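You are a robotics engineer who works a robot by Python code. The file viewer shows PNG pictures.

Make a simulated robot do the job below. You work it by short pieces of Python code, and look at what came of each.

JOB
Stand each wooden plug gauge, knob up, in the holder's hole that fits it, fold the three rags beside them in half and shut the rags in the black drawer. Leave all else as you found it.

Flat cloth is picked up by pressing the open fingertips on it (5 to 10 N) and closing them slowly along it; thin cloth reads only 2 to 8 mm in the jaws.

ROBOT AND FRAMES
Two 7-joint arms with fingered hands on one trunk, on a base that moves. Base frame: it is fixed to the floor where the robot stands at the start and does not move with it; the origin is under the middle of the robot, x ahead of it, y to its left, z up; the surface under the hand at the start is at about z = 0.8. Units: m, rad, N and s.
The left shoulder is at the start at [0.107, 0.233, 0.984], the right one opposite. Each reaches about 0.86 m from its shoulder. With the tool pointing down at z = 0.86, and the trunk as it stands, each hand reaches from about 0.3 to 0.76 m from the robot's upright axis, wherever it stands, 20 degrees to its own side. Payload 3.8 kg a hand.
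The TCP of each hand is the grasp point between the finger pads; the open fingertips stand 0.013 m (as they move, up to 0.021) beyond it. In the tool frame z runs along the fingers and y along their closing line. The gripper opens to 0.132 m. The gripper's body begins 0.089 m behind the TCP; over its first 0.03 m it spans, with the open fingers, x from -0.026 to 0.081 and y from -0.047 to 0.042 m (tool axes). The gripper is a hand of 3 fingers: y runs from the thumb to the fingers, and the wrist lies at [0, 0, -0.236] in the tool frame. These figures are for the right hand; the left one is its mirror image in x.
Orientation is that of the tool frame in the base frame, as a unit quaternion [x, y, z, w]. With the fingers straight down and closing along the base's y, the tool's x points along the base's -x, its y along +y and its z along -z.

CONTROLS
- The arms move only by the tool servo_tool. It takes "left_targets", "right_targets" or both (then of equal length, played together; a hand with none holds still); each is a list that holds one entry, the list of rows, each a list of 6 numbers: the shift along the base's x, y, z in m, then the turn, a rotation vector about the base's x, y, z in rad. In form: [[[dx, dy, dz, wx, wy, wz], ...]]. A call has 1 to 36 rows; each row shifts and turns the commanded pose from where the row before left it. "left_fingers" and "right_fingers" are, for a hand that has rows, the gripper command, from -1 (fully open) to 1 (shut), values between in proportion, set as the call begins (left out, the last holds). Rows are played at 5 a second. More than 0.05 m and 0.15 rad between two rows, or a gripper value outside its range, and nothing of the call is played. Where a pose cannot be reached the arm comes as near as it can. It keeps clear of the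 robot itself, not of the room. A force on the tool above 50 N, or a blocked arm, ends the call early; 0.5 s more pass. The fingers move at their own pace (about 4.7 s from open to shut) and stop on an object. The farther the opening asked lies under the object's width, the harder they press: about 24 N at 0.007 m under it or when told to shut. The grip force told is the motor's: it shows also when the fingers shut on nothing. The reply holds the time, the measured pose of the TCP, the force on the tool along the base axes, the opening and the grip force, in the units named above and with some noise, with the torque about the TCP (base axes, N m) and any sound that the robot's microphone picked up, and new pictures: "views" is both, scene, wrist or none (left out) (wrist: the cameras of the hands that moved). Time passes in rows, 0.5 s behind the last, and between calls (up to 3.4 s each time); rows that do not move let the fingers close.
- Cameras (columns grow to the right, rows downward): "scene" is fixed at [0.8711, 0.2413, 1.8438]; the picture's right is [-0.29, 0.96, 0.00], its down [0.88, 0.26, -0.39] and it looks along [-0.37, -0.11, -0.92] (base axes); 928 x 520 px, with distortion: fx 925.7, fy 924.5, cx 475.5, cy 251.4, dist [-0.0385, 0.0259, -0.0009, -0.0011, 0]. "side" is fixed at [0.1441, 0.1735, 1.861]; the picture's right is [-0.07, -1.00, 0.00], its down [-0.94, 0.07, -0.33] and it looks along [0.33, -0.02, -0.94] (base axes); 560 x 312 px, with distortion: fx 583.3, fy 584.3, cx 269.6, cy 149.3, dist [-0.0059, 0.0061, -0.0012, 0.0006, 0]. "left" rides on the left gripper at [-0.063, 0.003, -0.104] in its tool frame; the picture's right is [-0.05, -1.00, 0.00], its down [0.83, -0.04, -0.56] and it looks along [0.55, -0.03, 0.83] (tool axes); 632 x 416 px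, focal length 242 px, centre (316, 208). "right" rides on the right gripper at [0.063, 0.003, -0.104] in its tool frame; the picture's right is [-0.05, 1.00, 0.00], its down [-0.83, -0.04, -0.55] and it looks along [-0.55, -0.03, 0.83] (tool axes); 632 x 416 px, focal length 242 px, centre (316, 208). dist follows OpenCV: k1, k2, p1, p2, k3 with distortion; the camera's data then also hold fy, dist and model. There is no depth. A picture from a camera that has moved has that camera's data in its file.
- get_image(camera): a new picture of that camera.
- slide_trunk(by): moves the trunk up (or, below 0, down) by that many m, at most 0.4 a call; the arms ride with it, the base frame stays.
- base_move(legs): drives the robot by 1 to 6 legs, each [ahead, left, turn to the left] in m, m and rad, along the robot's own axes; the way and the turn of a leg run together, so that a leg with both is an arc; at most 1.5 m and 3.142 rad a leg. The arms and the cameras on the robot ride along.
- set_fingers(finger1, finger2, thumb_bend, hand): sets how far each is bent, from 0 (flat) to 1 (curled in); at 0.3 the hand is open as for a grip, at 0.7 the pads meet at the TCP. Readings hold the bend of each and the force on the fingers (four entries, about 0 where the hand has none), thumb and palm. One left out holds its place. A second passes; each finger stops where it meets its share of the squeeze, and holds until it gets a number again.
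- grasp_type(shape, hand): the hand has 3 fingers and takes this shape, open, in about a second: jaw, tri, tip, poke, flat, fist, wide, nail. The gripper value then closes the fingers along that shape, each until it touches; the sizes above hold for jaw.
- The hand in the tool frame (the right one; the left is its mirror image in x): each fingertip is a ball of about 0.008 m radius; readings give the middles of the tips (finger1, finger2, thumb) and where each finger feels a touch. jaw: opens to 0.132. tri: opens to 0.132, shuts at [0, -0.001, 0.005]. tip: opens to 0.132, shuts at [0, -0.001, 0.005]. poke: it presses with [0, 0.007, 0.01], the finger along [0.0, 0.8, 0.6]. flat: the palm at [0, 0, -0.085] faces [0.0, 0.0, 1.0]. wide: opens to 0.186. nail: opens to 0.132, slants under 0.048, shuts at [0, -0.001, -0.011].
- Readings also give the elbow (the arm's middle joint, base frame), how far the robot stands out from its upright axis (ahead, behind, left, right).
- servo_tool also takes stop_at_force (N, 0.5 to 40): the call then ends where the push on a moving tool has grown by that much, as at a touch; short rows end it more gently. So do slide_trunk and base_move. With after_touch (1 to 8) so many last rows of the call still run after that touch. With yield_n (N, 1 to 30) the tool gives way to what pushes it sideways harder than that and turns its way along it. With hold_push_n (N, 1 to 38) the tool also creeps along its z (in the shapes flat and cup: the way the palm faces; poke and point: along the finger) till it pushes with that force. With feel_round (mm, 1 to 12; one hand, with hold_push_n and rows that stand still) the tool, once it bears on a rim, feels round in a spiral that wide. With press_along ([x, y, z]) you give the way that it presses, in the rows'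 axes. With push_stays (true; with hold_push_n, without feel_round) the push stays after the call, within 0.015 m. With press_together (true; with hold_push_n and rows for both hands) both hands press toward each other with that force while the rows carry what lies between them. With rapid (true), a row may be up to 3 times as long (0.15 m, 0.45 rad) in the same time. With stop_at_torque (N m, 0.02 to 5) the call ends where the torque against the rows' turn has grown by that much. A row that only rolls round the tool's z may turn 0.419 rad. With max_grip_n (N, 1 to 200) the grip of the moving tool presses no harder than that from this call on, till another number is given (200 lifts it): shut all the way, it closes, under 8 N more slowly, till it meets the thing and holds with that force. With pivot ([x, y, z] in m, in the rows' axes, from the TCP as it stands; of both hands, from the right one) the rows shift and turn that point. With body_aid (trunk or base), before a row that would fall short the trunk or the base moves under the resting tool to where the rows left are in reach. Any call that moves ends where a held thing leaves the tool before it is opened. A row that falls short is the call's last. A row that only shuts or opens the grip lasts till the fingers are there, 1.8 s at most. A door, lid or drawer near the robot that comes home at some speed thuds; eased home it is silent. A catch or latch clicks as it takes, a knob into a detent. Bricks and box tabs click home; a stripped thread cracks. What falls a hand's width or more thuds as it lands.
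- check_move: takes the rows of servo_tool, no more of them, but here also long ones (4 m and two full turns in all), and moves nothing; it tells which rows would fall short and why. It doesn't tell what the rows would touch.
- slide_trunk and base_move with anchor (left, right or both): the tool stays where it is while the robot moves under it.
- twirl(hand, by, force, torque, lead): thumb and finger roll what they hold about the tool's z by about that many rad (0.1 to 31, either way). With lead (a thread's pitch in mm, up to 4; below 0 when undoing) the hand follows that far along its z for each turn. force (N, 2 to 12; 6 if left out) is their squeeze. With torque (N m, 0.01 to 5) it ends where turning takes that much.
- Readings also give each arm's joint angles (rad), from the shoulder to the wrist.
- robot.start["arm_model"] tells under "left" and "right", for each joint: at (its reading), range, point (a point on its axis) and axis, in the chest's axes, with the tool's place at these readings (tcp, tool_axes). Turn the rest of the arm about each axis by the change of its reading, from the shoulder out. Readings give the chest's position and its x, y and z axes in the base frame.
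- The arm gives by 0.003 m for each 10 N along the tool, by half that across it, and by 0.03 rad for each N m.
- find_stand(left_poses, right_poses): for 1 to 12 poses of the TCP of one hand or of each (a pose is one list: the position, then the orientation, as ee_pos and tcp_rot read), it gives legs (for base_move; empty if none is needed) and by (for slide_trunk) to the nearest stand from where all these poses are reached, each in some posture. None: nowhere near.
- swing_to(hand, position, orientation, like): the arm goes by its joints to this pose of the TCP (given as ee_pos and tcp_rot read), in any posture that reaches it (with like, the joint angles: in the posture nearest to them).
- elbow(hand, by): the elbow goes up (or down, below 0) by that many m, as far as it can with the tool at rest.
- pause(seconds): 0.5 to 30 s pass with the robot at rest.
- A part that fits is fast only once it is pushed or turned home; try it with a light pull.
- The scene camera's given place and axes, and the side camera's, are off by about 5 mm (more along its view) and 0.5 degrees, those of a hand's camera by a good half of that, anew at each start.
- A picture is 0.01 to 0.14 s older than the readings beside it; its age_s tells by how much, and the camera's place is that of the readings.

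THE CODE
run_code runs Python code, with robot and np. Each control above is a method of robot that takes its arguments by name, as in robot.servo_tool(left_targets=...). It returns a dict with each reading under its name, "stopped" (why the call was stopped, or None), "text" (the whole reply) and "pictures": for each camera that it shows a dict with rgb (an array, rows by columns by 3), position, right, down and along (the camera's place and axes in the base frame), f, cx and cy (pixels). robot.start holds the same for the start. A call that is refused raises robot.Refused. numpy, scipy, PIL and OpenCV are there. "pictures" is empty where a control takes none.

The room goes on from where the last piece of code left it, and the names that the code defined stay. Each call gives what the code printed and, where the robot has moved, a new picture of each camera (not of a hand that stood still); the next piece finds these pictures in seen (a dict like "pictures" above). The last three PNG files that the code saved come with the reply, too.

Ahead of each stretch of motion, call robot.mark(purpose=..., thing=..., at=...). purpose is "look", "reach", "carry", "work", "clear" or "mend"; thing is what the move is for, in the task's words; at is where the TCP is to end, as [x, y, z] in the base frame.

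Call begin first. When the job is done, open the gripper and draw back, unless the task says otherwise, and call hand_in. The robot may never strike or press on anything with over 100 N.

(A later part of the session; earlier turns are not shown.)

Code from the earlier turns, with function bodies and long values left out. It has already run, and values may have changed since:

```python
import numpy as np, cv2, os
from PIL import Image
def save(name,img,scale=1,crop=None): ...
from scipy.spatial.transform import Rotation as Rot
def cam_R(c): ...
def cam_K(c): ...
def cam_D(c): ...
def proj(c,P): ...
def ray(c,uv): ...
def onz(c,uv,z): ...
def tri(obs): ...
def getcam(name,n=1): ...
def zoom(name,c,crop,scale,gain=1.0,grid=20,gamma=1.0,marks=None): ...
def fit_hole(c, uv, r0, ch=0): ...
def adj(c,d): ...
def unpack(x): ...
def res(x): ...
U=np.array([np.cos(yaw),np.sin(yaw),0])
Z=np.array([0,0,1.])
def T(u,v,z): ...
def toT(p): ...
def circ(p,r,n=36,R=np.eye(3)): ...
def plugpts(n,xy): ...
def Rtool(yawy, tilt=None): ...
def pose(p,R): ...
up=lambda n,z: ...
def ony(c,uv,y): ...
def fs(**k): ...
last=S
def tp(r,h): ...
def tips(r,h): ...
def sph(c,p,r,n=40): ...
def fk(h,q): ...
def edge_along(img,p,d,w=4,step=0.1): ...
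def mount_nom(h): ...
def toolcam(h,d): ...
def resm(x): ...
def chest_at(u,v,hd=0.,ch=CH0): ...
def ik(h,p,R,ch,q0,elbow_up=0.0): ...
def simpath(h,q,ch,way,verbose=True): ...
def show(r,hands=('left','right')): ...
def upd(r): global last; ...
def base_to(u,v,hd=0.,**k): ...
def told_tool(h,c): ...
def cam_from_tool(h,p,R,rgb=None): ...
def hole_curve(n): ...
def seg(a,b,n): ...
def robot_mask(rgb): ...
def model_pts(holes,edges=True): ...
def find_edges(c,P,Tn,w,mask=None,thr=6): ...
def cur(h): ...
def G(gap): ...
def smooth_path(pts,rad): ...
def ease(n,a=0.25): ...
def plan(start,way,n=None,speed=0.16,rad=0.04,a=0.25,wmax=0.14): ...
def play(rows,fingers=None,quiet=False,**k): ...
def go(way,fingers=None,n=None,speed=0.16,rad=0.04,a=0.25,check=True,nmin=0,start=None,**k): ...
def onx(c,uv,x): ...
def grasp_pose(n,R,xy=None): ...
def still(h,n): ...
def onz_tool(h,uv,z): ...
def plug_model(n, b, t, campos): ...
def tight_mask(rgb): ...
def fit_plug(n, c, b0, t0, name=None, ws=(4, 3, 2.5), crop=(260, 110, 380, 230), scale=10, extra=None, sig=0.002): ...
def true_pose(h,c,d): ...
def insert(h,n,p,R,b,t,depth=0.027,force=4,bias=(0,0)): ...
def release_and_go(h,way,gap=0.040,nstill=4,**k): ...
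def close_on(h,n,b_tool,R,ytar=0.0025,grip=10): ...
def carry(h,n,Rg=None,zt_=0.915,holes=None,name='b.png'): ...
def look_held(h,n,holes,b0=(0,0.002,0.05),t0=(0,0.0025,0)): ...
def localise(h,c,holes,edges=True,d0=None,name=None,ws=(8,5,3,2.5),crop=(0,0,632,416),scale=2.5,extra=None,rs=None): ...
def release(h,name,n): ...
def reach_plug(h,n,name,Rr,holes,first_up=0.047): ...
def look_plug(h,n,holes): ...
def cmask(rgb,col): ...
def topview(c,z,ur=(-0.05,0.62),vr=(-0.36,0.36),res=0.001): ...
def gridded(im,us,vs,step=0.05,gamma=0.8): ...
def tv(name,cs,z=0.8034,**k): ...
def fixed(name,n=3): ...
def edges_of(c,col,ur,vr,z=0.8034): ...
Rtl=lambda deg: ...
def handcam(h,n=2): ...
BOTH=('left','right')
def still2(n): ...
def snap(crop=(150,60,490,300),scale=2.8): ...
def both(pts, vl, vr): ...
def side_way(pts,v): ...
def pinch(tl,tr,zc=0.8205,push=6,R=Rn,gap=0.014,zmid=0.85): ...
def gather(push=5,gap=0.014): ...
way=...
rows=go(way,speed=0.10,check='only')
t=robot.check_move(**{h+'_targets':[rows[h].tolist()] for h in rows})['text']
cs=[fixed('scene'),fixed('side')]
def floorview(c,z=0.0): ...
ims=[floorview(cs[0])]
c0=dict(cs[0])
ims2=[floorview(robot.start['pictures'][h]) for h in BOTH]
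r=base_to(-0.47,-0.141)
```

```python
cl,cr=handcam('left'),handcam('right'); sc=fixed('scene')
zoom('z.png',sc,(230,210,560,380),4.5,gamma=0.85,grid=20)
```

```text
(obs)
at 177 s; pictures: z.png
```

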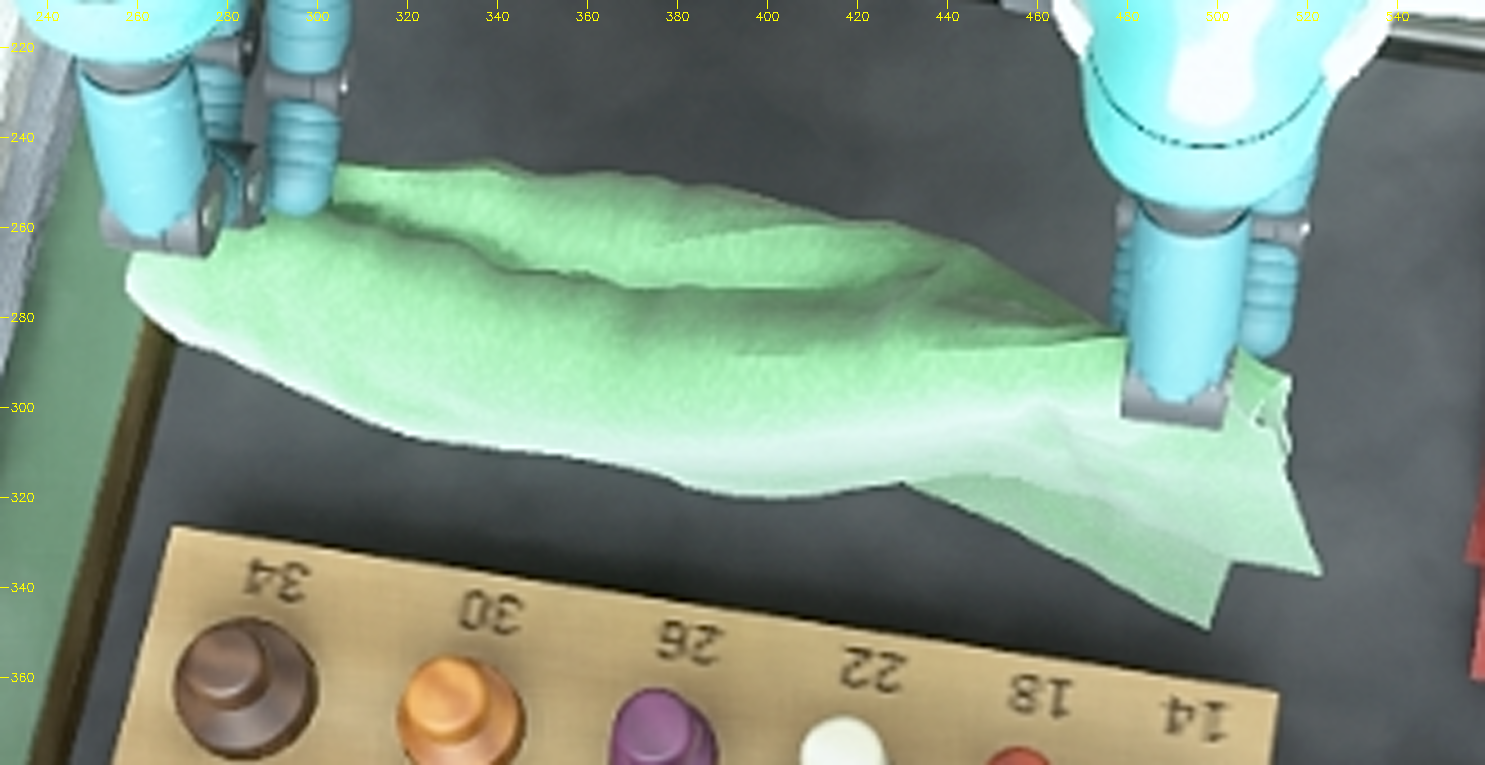

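```python
for a,b in(((523,337),(329,99)),((498.5,349),(303,114)),((523,337),(303,114)),((498.5,349),(329,99))):
    p,e=tri([(sc,np.array(a)),(cl,np.array(b))]); print(toT(p),e)
# right lower corner along the right camera's ray
d=ray(cr,np.array([357,77]))[0]
for z in(0.93,0.91,0.90,0.89): print(z,toT(onz(cr,(357,77),z)),toT(onz(cr,(340,106),z)))
```

```text
[ 0.1888 -0.0109  0.9269] [array([-0.4, -0.2]), array([ 0.2, -0.6])]
[ 0.1834 -0.0368  0.8551] [array([-1.3, -0.8]), array([ 0.6, -1.6])]
[ 0.177  -0.0191  0.9022] [array([-7.5, -4.9]), array([  4.3, -10.8])]
[ 0.1975 -0.0258  0.8922] [array([7.7, 3.2]), array([-2.6, 10.1])]
0.93 [ 0.1531 -0.2978  0.93  ] [ 0.1642 -0.2796  0.93  ]
0.91 [ 0.1546 -0.2958  0.91  ] [ 0.167  -0.2756  0.91  ]
0.9 [ 0.1554 -0.2948  0.9   ] [ 0.1683 -0.2736  0.9   ]
0.89 [ 0.1561 -0.2938  0.89  ] [ 0.1697 -0.2716  0.89  ]
at 177 s; pictures: none, as the robot has not moved
```

```python
robot.mark(purpose='work',thing='green rag',at=T(0.07,-0.046,0.83).tolist())
way={'left':[(T(0.152,-0.045,0.968),None),(T(0.136,-0.046,0.94),None),(T(0.134,-0.046,0.915),Rtl(15))],
     'right':[(T(0.163,-0.254,0.968),None),(T(0.16,-0.254,0.94),None),(T(0.157,-0.254,0.915),Rtl(15))]}
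r=go(way,speed=0.08,rad=0.015,check=False)
snap((100,20,530,330),2.2)
sc=fixed('scene'); zoom('z.png',sc,(230,190,560,380),4.5,gamma=0.85,grid=20)
```

```text
left T [ 0.134  -0.0456  0.9198] z-axis [ 0.2583 -0.0039 -0.9661] y-head 179.5 F(uvz) [ 0.1 -0.2 -0.5] gap 0.001 grip 10.8 ff [0.1, 0.0, 0.0, 0.0, 0.0, 0.0] q [ 2.39  1.   -1.34  1.56 -1.49  1.61  1.08]
right T [ 0.1597 -0.2504  0.9162] z-axis [ 0.2681 -0.0016 -0.9634] y-head -179.9 F(uvz) [ 0.6 -0.2  0. ] gap 0.0 grip 10.5 ff [0.1, 0.0, 0.1, 0.0, 0.0, 0.0] q [ 2.29  0.95 -1.22  1.46  1.55 -1.67 -2.12]
t 178.9 stopped None
  >> ["left joints allow a turn about the tool's z of: [4.014, -1.92]", "right joints allow a turn about the tool's z of: [5.061, -0.873]"]
at 179 s; pictures: scene, right, left, side, h.png, z.png
```

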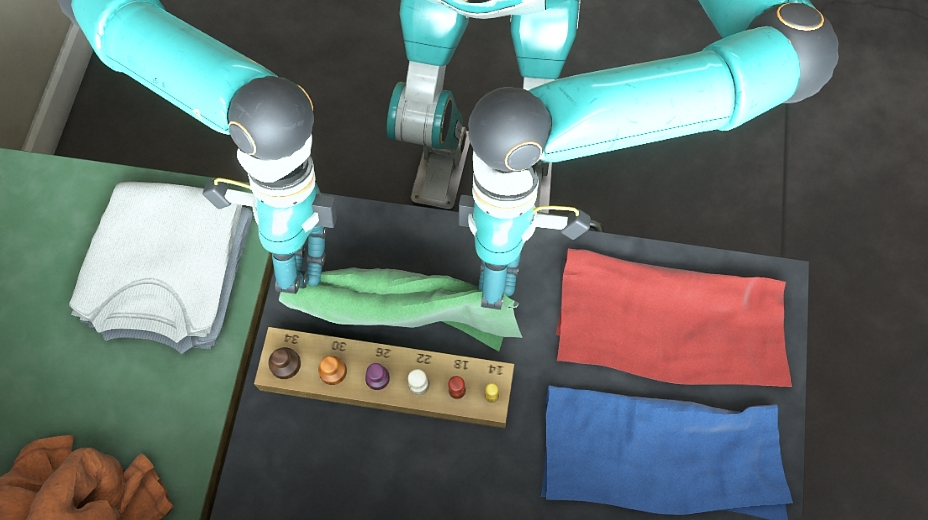

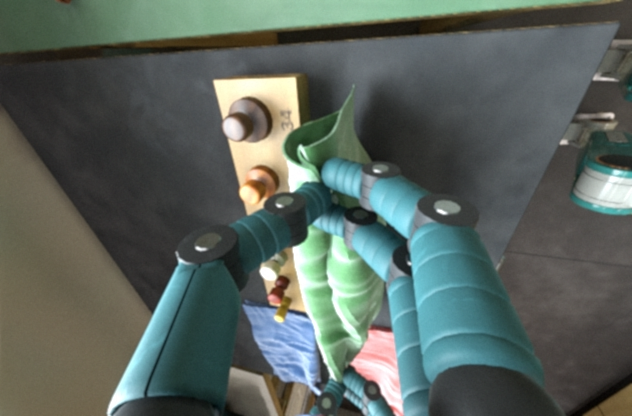

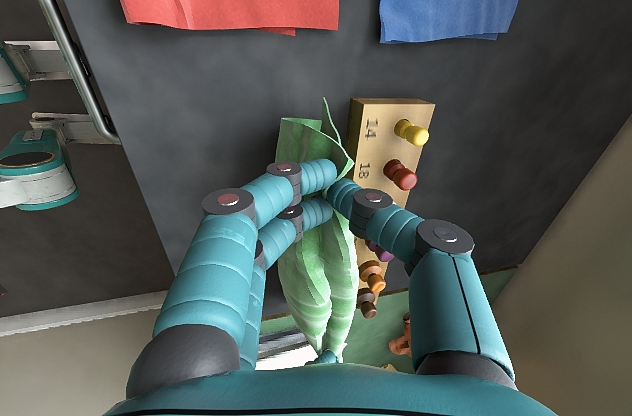

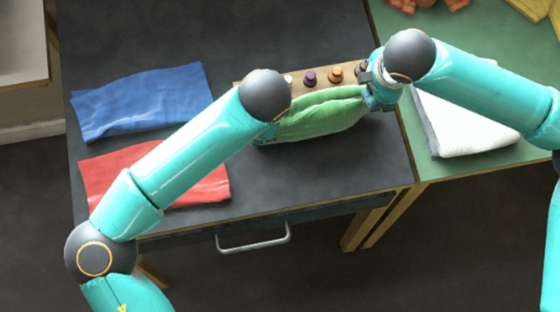

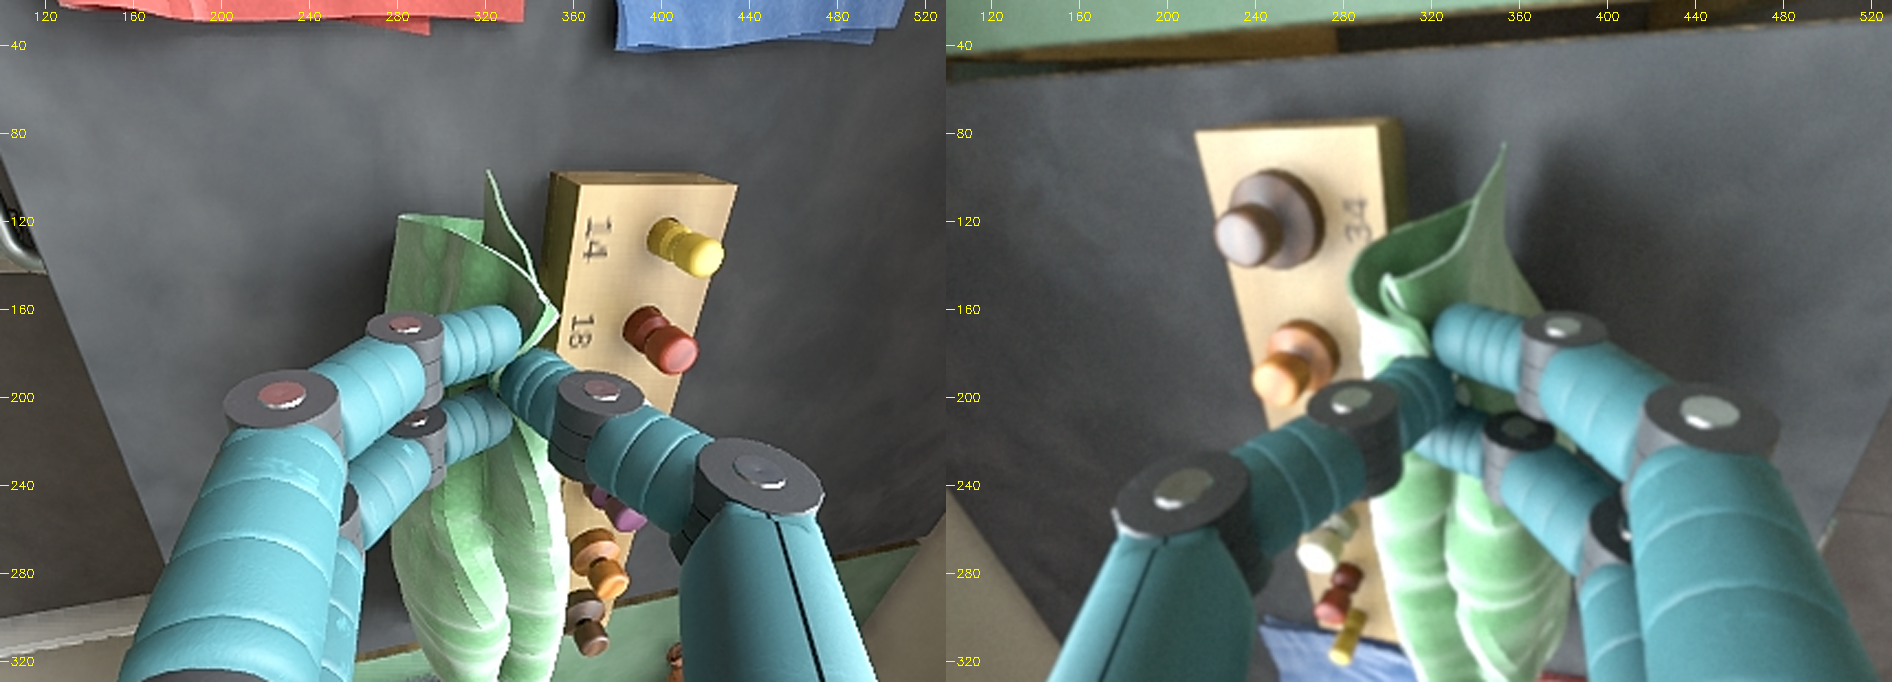

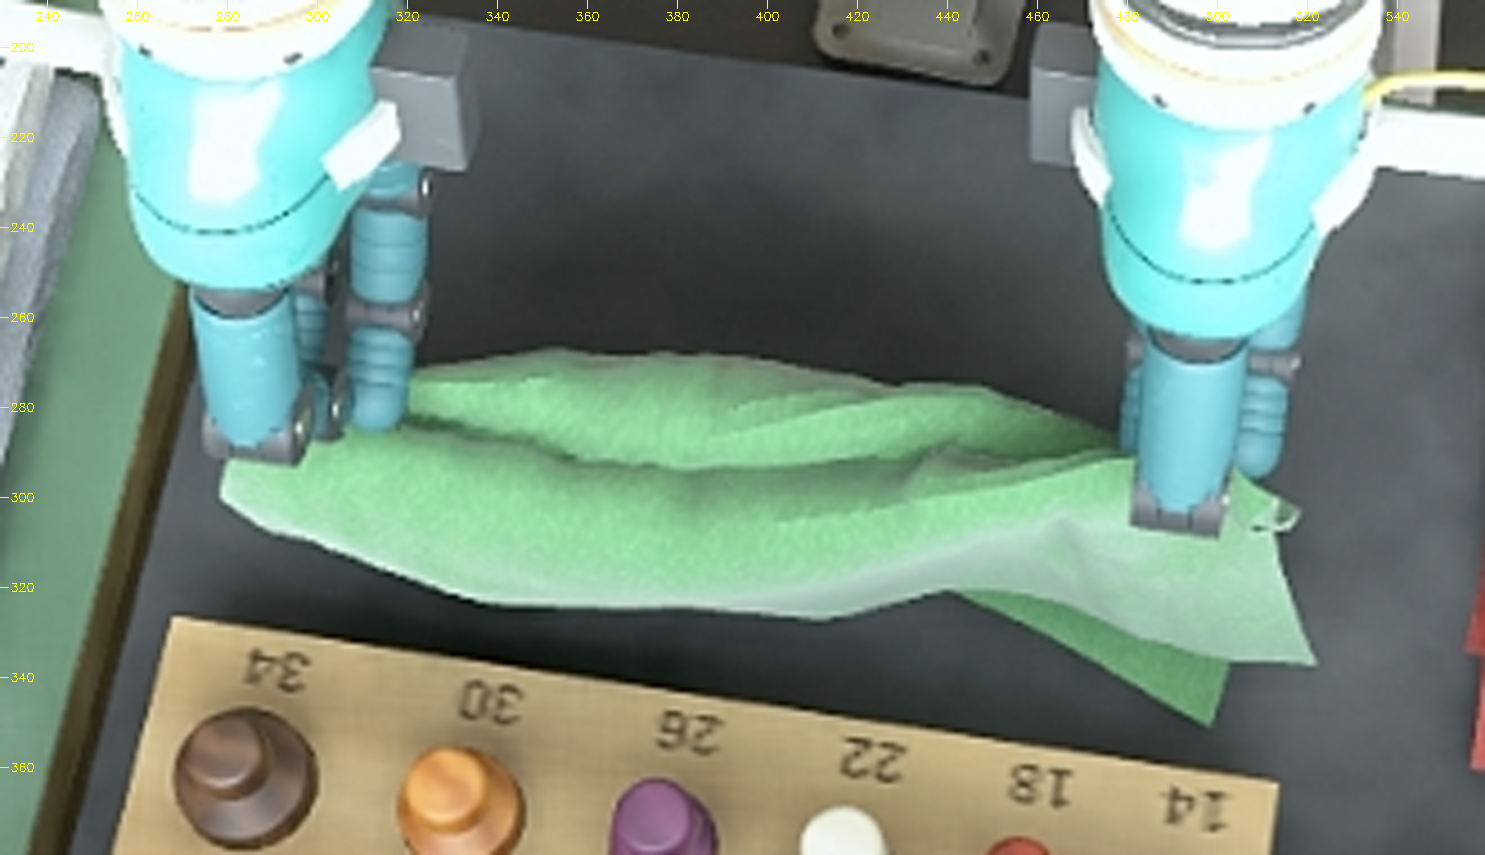

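```python
way={'left':[(T(0.139,-0.046,0.893),None),(T(0.115,-0.046,0.868),None),(T(0.074,-0.046,0.832),Rtl(20))],
     'right':[(T(0.148,-0.254,0.906),None),(T(0.11,-0.254,0.892),None),(T(0.075,-0.254,0.865),None),(T(0.05,-0.254,0.83),Rtl(20))]}
r=go(way,speed=0.08,rad=0.015,check=False)
snap((100,20,530,330),2.2)
cs=[fixed('scene'),fixed('side')]
tv('tv.png',cs,ur=(-0.05,0.28),vr=(-0.34,0.06),res=0.0005)
```

```text
left T [ 0.0738 -0.0443  0.8377] z-axis [ 0.3389 -0.0069 -0.9408] y-head 178.9 F(uvz) [ 0.  -0.5  0.2] gap 0.001 grip 10.7 ff [0.0, 0.1, 0.0, 0.0, 0.0, 0.0] q [ 2.28  1.11 -1.4   1.99 -1.66  1.46  1.39]
right T [ 0.0532 -0.2498  0.8309] z-axis [ 0.3553 -0.0015 -0.9348] y-head -179.8 F(uvz) [ 0.1  0.4 -0.3] gap 0.0 grip 11.5 ff [0.0, 0.0, 0.1, 0.0, 0.1, 0.0] q [ 2.14  1.11 -1.24  2.09  1.4  -1.57 -1.68]
t 182.1 stopped None
  >> ["left joints allow a turn about the tool's z of: [4.363, -1.571]", "right joints allow a turn about the tool's z of: [4.712, -1.222]"]
at 182 s; pictures: scene, right, left, side, h.png, tv.png
```

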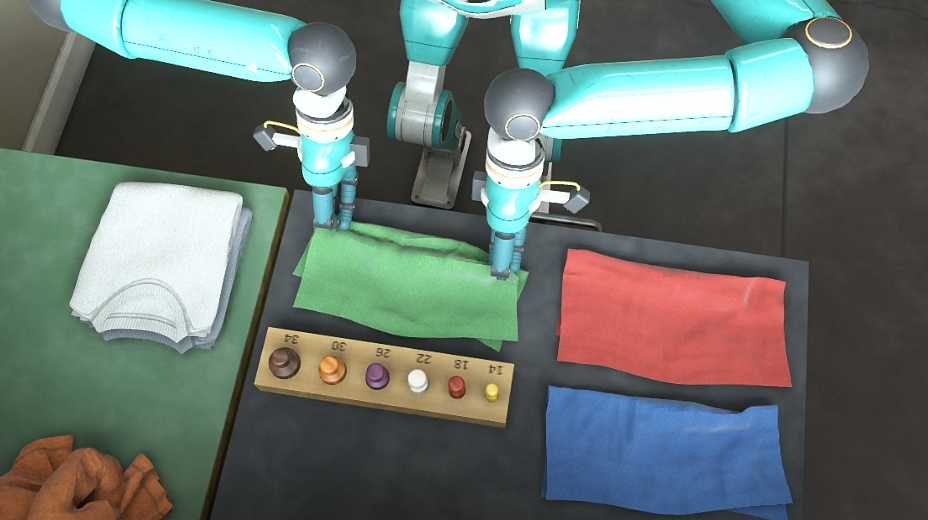

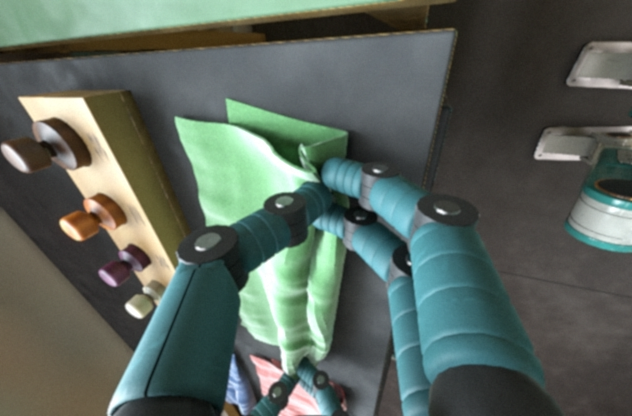

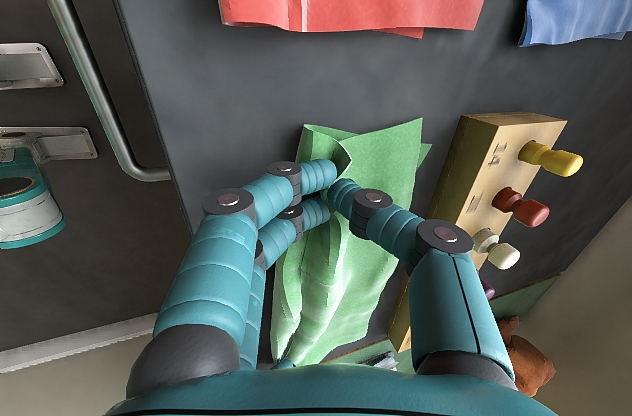

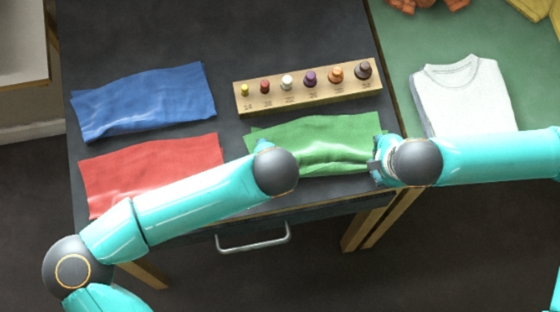

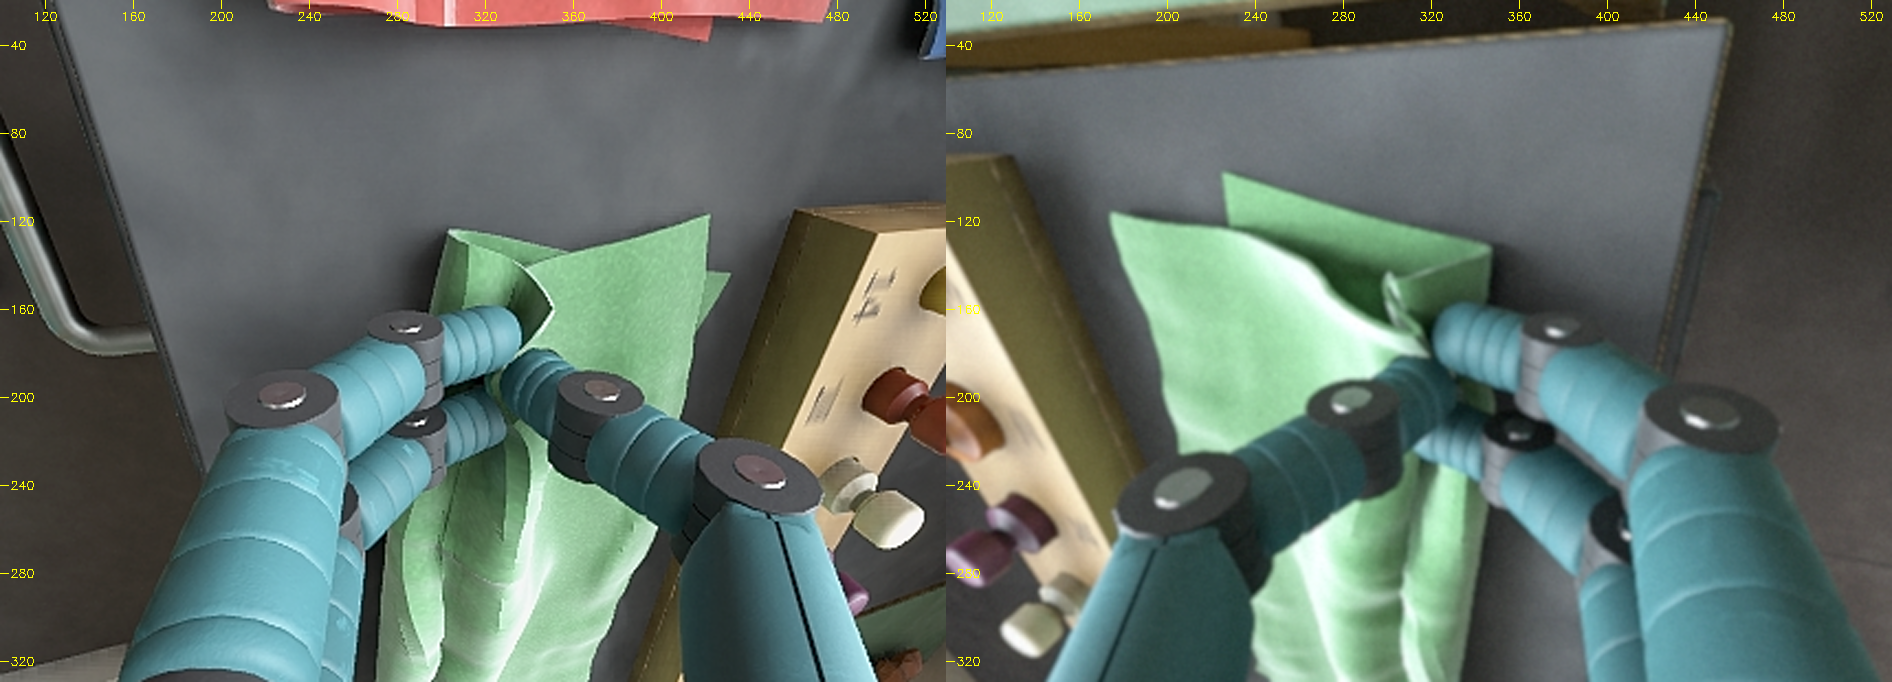

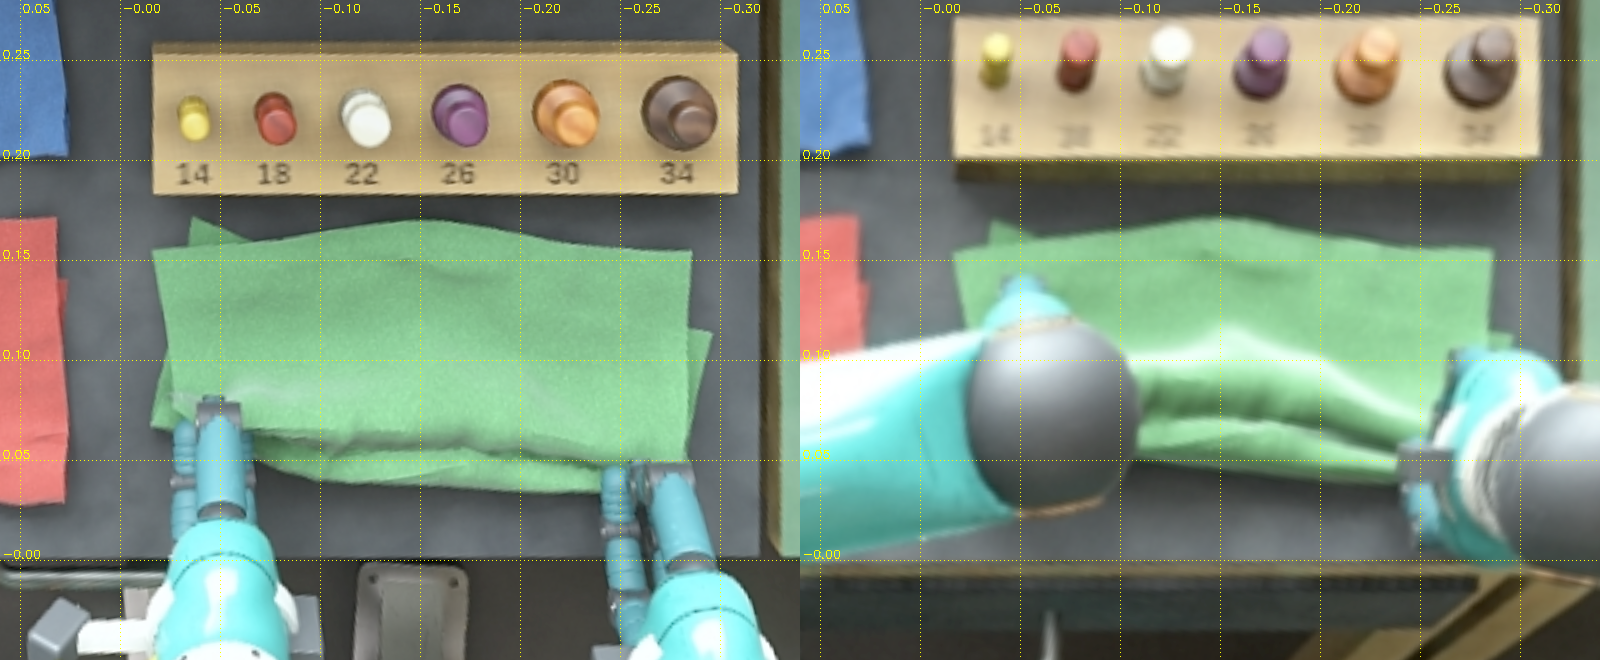

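```python
robot.mark(purpose='clear',thing='green rag',at=T(0.05,-0.046,0.9).tolist())
rows={h:np.zeros((5,6)) for h in BOTH}
for h in BOTH: rows[h][1:,:3]=(-U*0.012+Z*0.004)/4
r=play(rows,{h:G(0.05) for h in BOTH},quiet=True)
way={'left':[(T(0.052,-0.046,0.86),None),(T(0.04,-0.046,0.895),Rtl(15))],'right':[(T(0.03,-0.254,0.86),None),(T(0.02,-0.254,0.895),Rtl(15))]}
r=go(way,speed=0.10,rad=0.015,check=False)
snap((100,20,530,330),2.2)
cs=[fixed('scene'),fixed('side')]
tv('tv.png',cs,ur=(-0.05,0.28),vr=(-0.34,0.06),res=0.0005)
```

```text
>> ["left joints allow a turn about the tool's z of: [4.363, -1.571]", "right joints allow a turn about the tool's z of: [4.712, -1.222]"]
left T [ 0.0404 -0.045   0.8996] z-axis [ 0.2541 -0.0053 -0.9672] y-head 179.3 F(uvz) [-0.4 -0.   0. ] gap 0.0499 grip 0.1 ff [0.1, 0.1, 0.0, 0.0, 0.1, 0.0] q [ 2.38  1.12 -1.31  1.96 -1.44  1.6   1.36]
right T [ 0.0229 -0.2501  0.8957] z-axis [ 0.2711  0.0038 -0.9625] y-head -179.9 F(uvz) [ 0.2 -0.2 -0.3] gap 0.0499 grip 0.1 ff [0.0, 0.0, 0.0, 0.0, 0.0, 0.0] q [ 2.27  1.13 -1.16  2.05  1.65 -1.68 -1.7 ]
t 185.7 stopped None
  >> ["left joints allow a turn about the tool's z of: [4.363, -1.571]", "right joints allow a turn about the tool's z of: [4.712, -1.222]"]
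at 186 s; pictures: scene, right, left, side, h.png, tv.png
```

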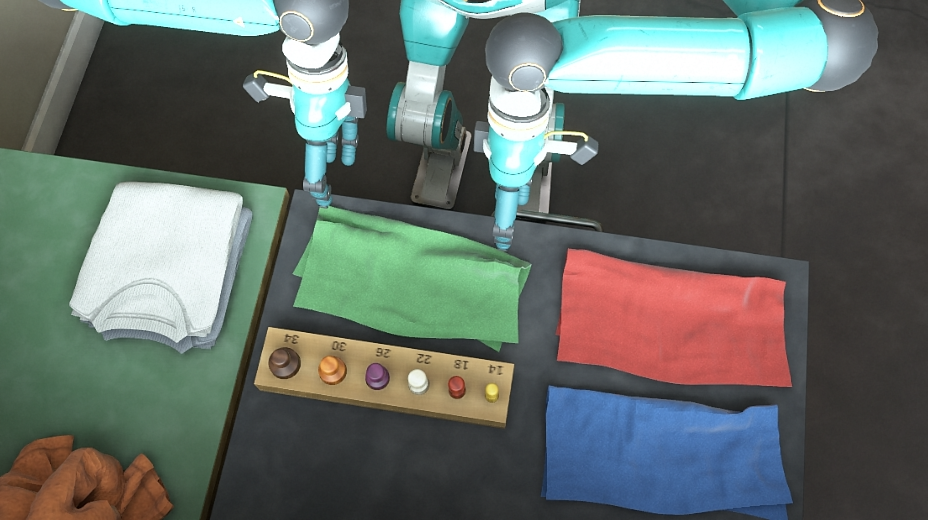

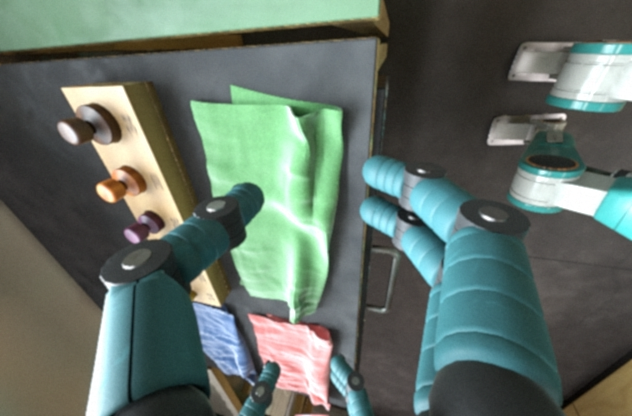

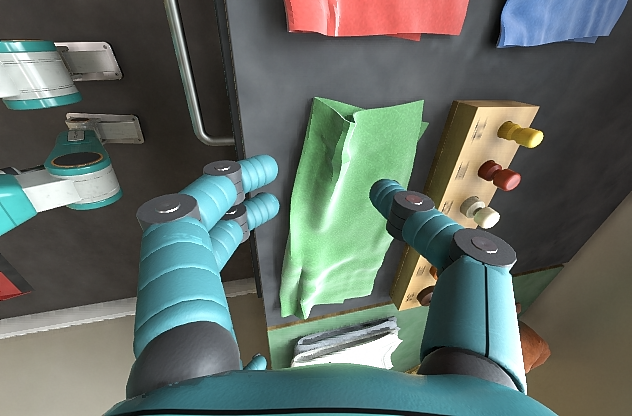

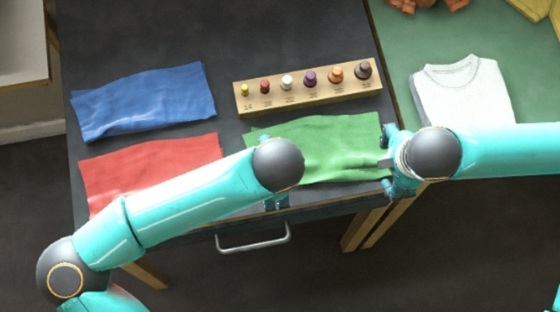

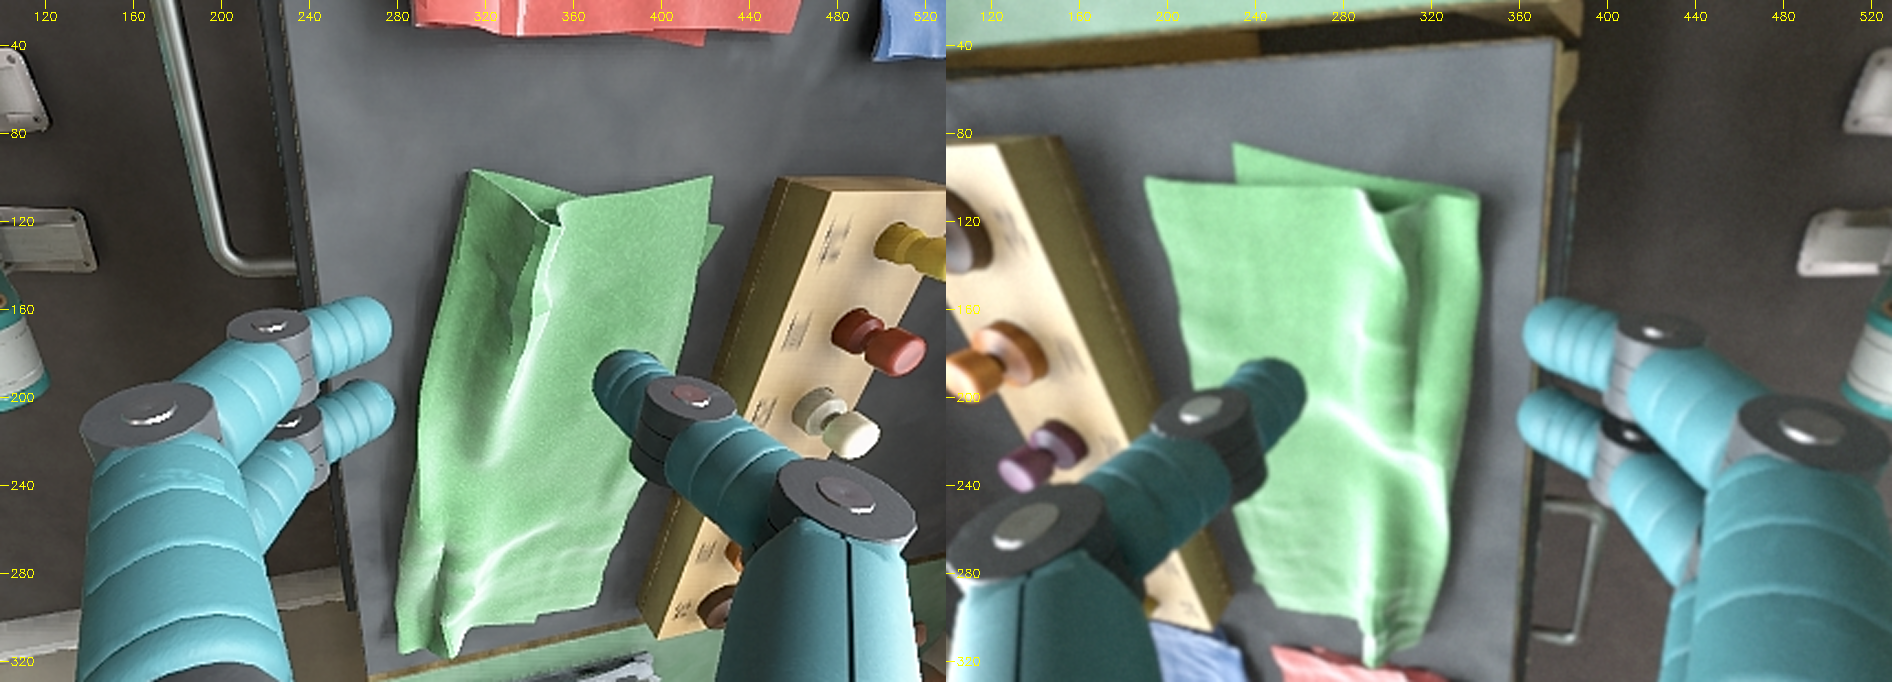

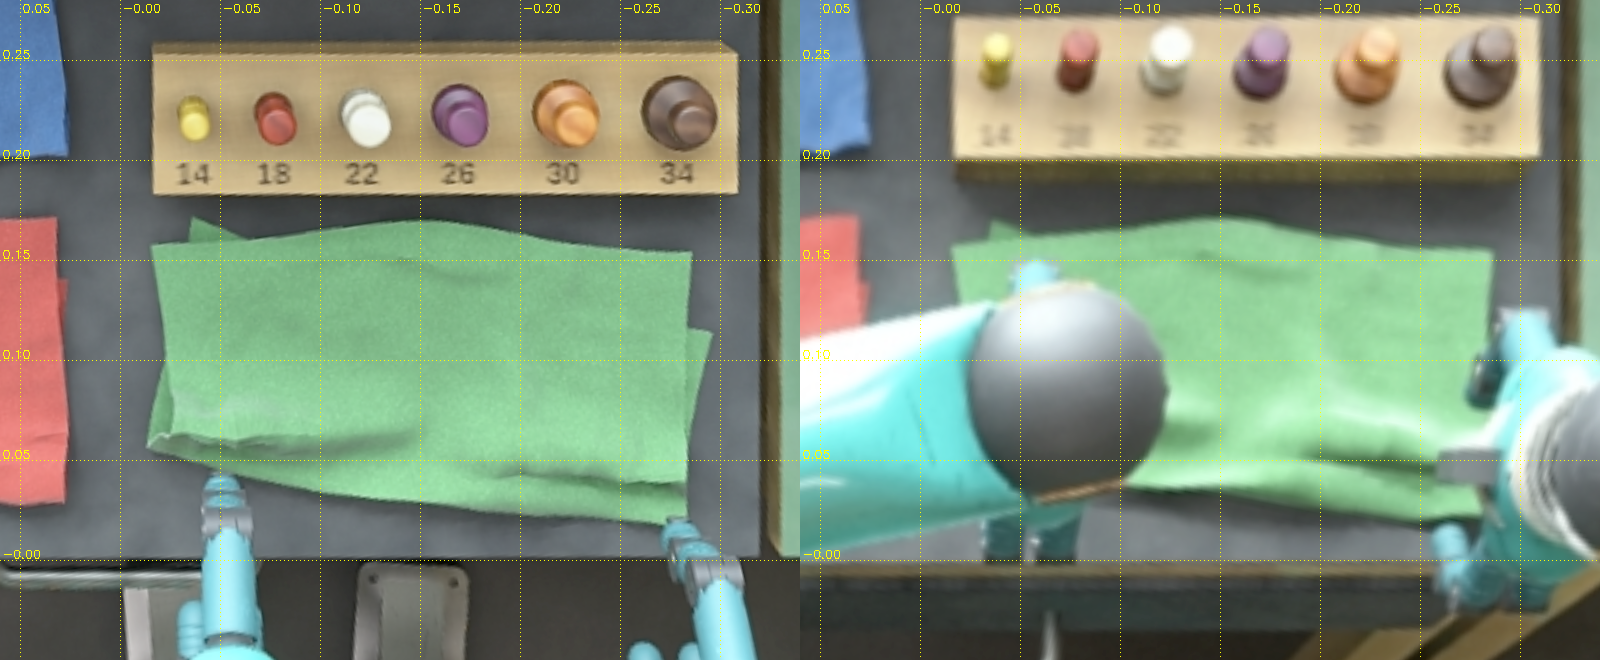

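```python
cl,cr=handcam('left'),handcam('right'); sc,sd=fixed('scene'),fixed('side')
hp=np.array([T(-0.045,v,0.727) for v in np.linspace(-0.067,0.067,9)]+[T(u,s*0.067,0.727) for u in(-0.03,-0.015,0.0) for s in(-1,1)])
out=[]
for c,crop,s in((cl,(140,0,280,170),4.5),(cr,(340,200,440,370),4.5),(sd,(190,190,330,275),6),(sc,(470,190,630,250),5)):
    zoom('tmp_.png',c,crop,s,gamma=0.6,grid=20,marks=proj(c,hp)); out.append(Image.open('tmp_.png').copy())
os.remove('tmp_.png')
W=Image.new('RGB',(1930,830)); W.paste(out[0],(0,0)); W.paste(out[1],(635,0)); W.paste(out[2],(1090,0)); W.paste(out[3],(1090,520)); W.save('hd.png')
```

```text
at 186 s; pictures: hd.png
```

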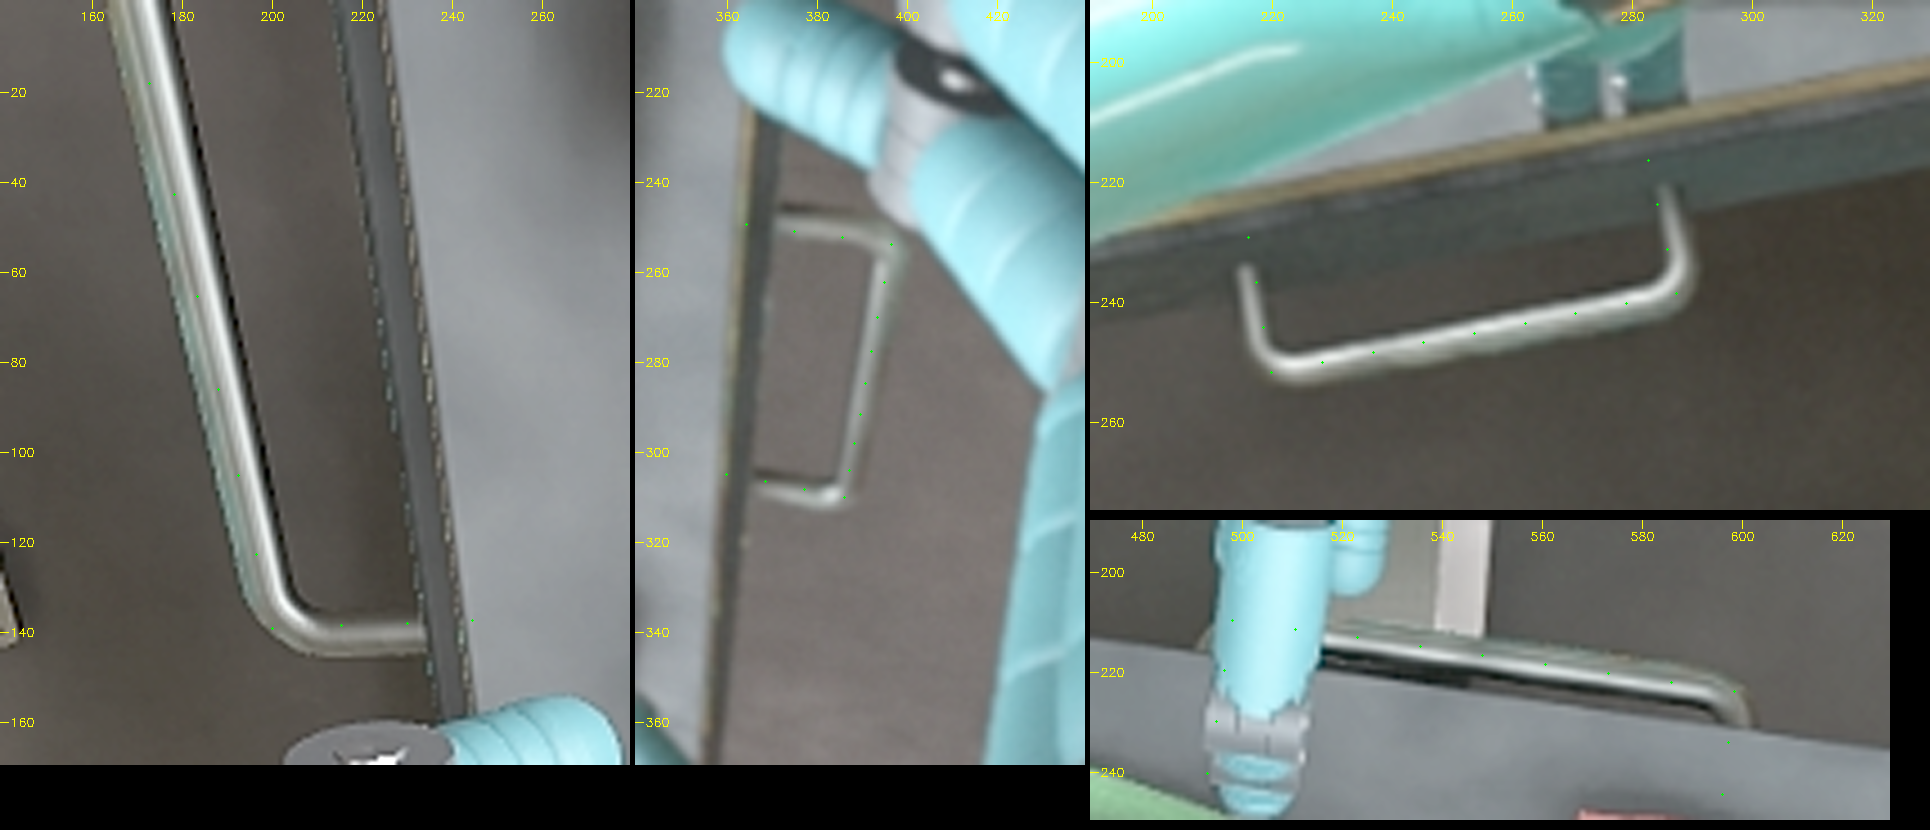

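```python
x,y,hd=last['robot x, y, heading']; b0=toT([x,y,0])[:2]; print(b0)
def chk(h,poses,stand):
    # poses: list of (table pos, R); emulate a stand by shifting the targets
    d=np.array([b0[0]-stand[0],b0[1]-stand[1],0]); p,R=cur(h); rows=[]
    for q,Rq in poses:
        pq=T(*(np.array(q)+d)); rows.append(np.r_[pq-p,Rot.from_matrix(Rq@R.T).as_rotvec()].tolist()); p,R=pq,Rq
    return robot.check_move(**{h+'_targets':[rows]})['text'].split('fingertips at')[0]
for stand in((-0.70,-0.145),(-0.74,-0.145),(-0.78,-0.145),(-0.74,-0.08),(-0.70,-0.22)):
    poses=[((-0.11,0,0.77),Rtl(60)),((-0.04,0,0.725),Rtl(65))]+[((-0.04-d,0,0.725),Rtl(65-d/0.25*18)) for d in(0.1,0.15,0.2,0.23,0.26,0.29)]
    print(stand,chk('left',poses,stand)[:420])
print([ (j['range']) for j in robot.start['arm_model']['left']['joints']] if 'joints' in robot.start['arm_model']['left'] else robot.start['arm_model']['left'])
```

```text
[-0.4666 -0.1455]
(-0.7, -0.145) left hand would fall short: row 2, 5, 6, 7, 8 (row 2: joint 3, 5 at its end (1 is at the shoulder); short by 0.021 m and 0.035 rad; the last pose is in reach with the trunk moved by 0.15 m; with body_aid the robot looks for a place from which the rows are in reach)
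left 
(-0.74, -0.145) left hand would fall short: row 2, 6, 7, 8 (row 2: joint 3, 5 at its end (1 is at the shoulder); short by 0.011 m and 0.017 rad; the last pose is in reach with the trunk moved by 0.1 m; with body_aid the robot looks for a place from which the rows are in reach)
left 
(-0.78, -0.145) left hand would fall short: row 8 (row 8: joint 3, 4 at its end (1 is at the shoulder); short by 0.032 m and 0.035 rad; the last pose is in reach with the trunk moved by 0.05 m; with body_aid the robot looks for a place from which the rows are in reach)
left 
(-0.74, -0.08) left hand would fall short: row 7, 8 (row 7: joint 4 at its end (1 is at the shoulder); short by 0.006 m and 0.0 rad; the last pose is in reach with the trunk moved by 0.05 m; with body_aid the robot looks for a place from which the rows are in reach)
left 
(-0.7, -0.22) left hand would fall short: row 2, 3, 4, 5, 6, 7, 8 (row 2: joint 5 at its end (1 is at the shoulder); short by 0.082 m and 0.105 rad; the last pose is in reach with the trunk moved by 0.15 m; with body_aid the robot looks for a place from which the rows are in reach)
left 
{'at': [2.21622, 1.92283, -1.17827, 2.14553, -1.11928, 1.78076, -0.77981], 'range': [[-1.15192, 2.96706], [-0.40143, 2.56563], [-2.56563, 2.56563], [0.03491, 2.51327], [-2.86234, 2.86234], [-2.00713, 2.00713], [-3.00197, 3.00197]], 'point': [[0.02, 0.1739, 0.0], [0.0363, 0.2333, 0.0312], [0.0323, 0.3264, 0.0569], [0.0379, 0.5377, 0.1415], [0.0877, 0.4917, 0.2146], [0.1784, 0.3503, 0.3275], [0.2093, 0.3502, 0.282]], 'axis': [[0.0, -0.9553, -0.2955], [-0.6015, -0.2361, 0.7632], [0.0416, -0.9633, -0.2652], [0.8609, 0.1692, -0.4797], [-0.4482, 0.6985, -0.5578], [0.5922, 0.6995, 0.4001], [-0.5615, 0.0021, 0.8274]], 'slides': [False, False, False, False, False, False, False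], 'tcp': [0.3111, 0.3498, 0.1319], 'tool_axes': [[-0.8274, 0.0052, -0.5616], [0.0055, 1.0, 0.0011], [0.5615, -0.0021, -0.8274]]}
at 186 s; pictures: scene, side
```

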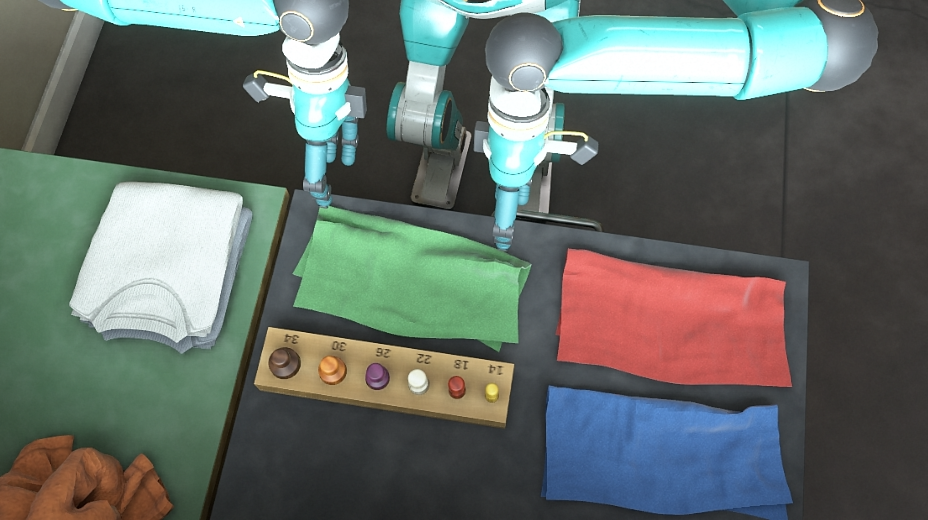

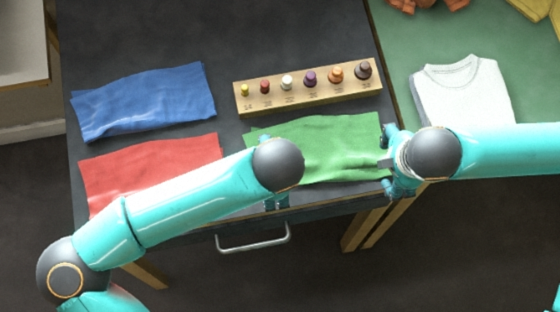

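```python
for h in BOTH:
  for stand in((-0.74,0.0),(-0.78,0.0),(-0.78,-0.05),(-0.74,-0.14),(-0.78,-0.14)):
    poses=[((-0.10,0,0.775),Rtl(55)),((-0.04,0,0.724),Rtl(58))]+[((-0.04-d,0,0.724),Rtl(58-d/0.25*13)) for d in(0.1,0.15,0.2,0.23,0.26,0.29)]
    print(h,stand,chk(h,poses,stand)[:230].replace('\n',' '))
```

```text
left (-0.74, 0.0) every row is in reach left 
left (-0.78, 0.0) every row is in reach left 
left (-0.78, -0.05) every row is in reach left 
left (-0.74, -0.14) left hand would fall short: row 6, 7, 8 (row 6: joint 4 at its end (1 is at the shoulder); short by 0.02 m and 0.017 rad; the last pose is in reach with the trunk moved by 0.1 m; with body_aid the robot looks for a place from whic
left (-0.78, -0.14) left hand would fall short: row 7, 8 (row 7: joint 4 at its end (1 is at the shoulder); short by 0.006 m and 0.0 rad; the last pose is in reach with the trunk moved by 0.05 m; with body_aid the robot looks for a place from which t
right (-0.74, 0.0) every row is in reach right 
right (-0.78, 0.0) every row is in reach right 
right (-0.78, -0.05) right hand would fall short: row 1, 2, 3, 4, 5, 6, 7, 8 (row 1: the arm would meet the other arm; short by 0.007 m and 0.017 rad; another posture of the arm reaches the last pose; with body_aid the robot looks for a place from whi
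right (-0.74, -0.14) right hand would fall short: row 1, 2, 3, 4, 5, 6, 7, 8 (row 1: the arm would meet the other arm; short by 0.137 m and 0.297 rad; another posture of the arm reaches the last pose; with body_aid the robot looks for a place from whi
right (-0.78, -0.14) right hand would fall short: row 1, 2, 3, 4, 5, 6, 7, 8 (row 1: the arm would meet the other arm; short by 0.148 m and 0.297 rad; another posture of the arm reaches the last pose; with body_aid the robot looks for a place from whi
at 186 s; pictures: scene, side
```

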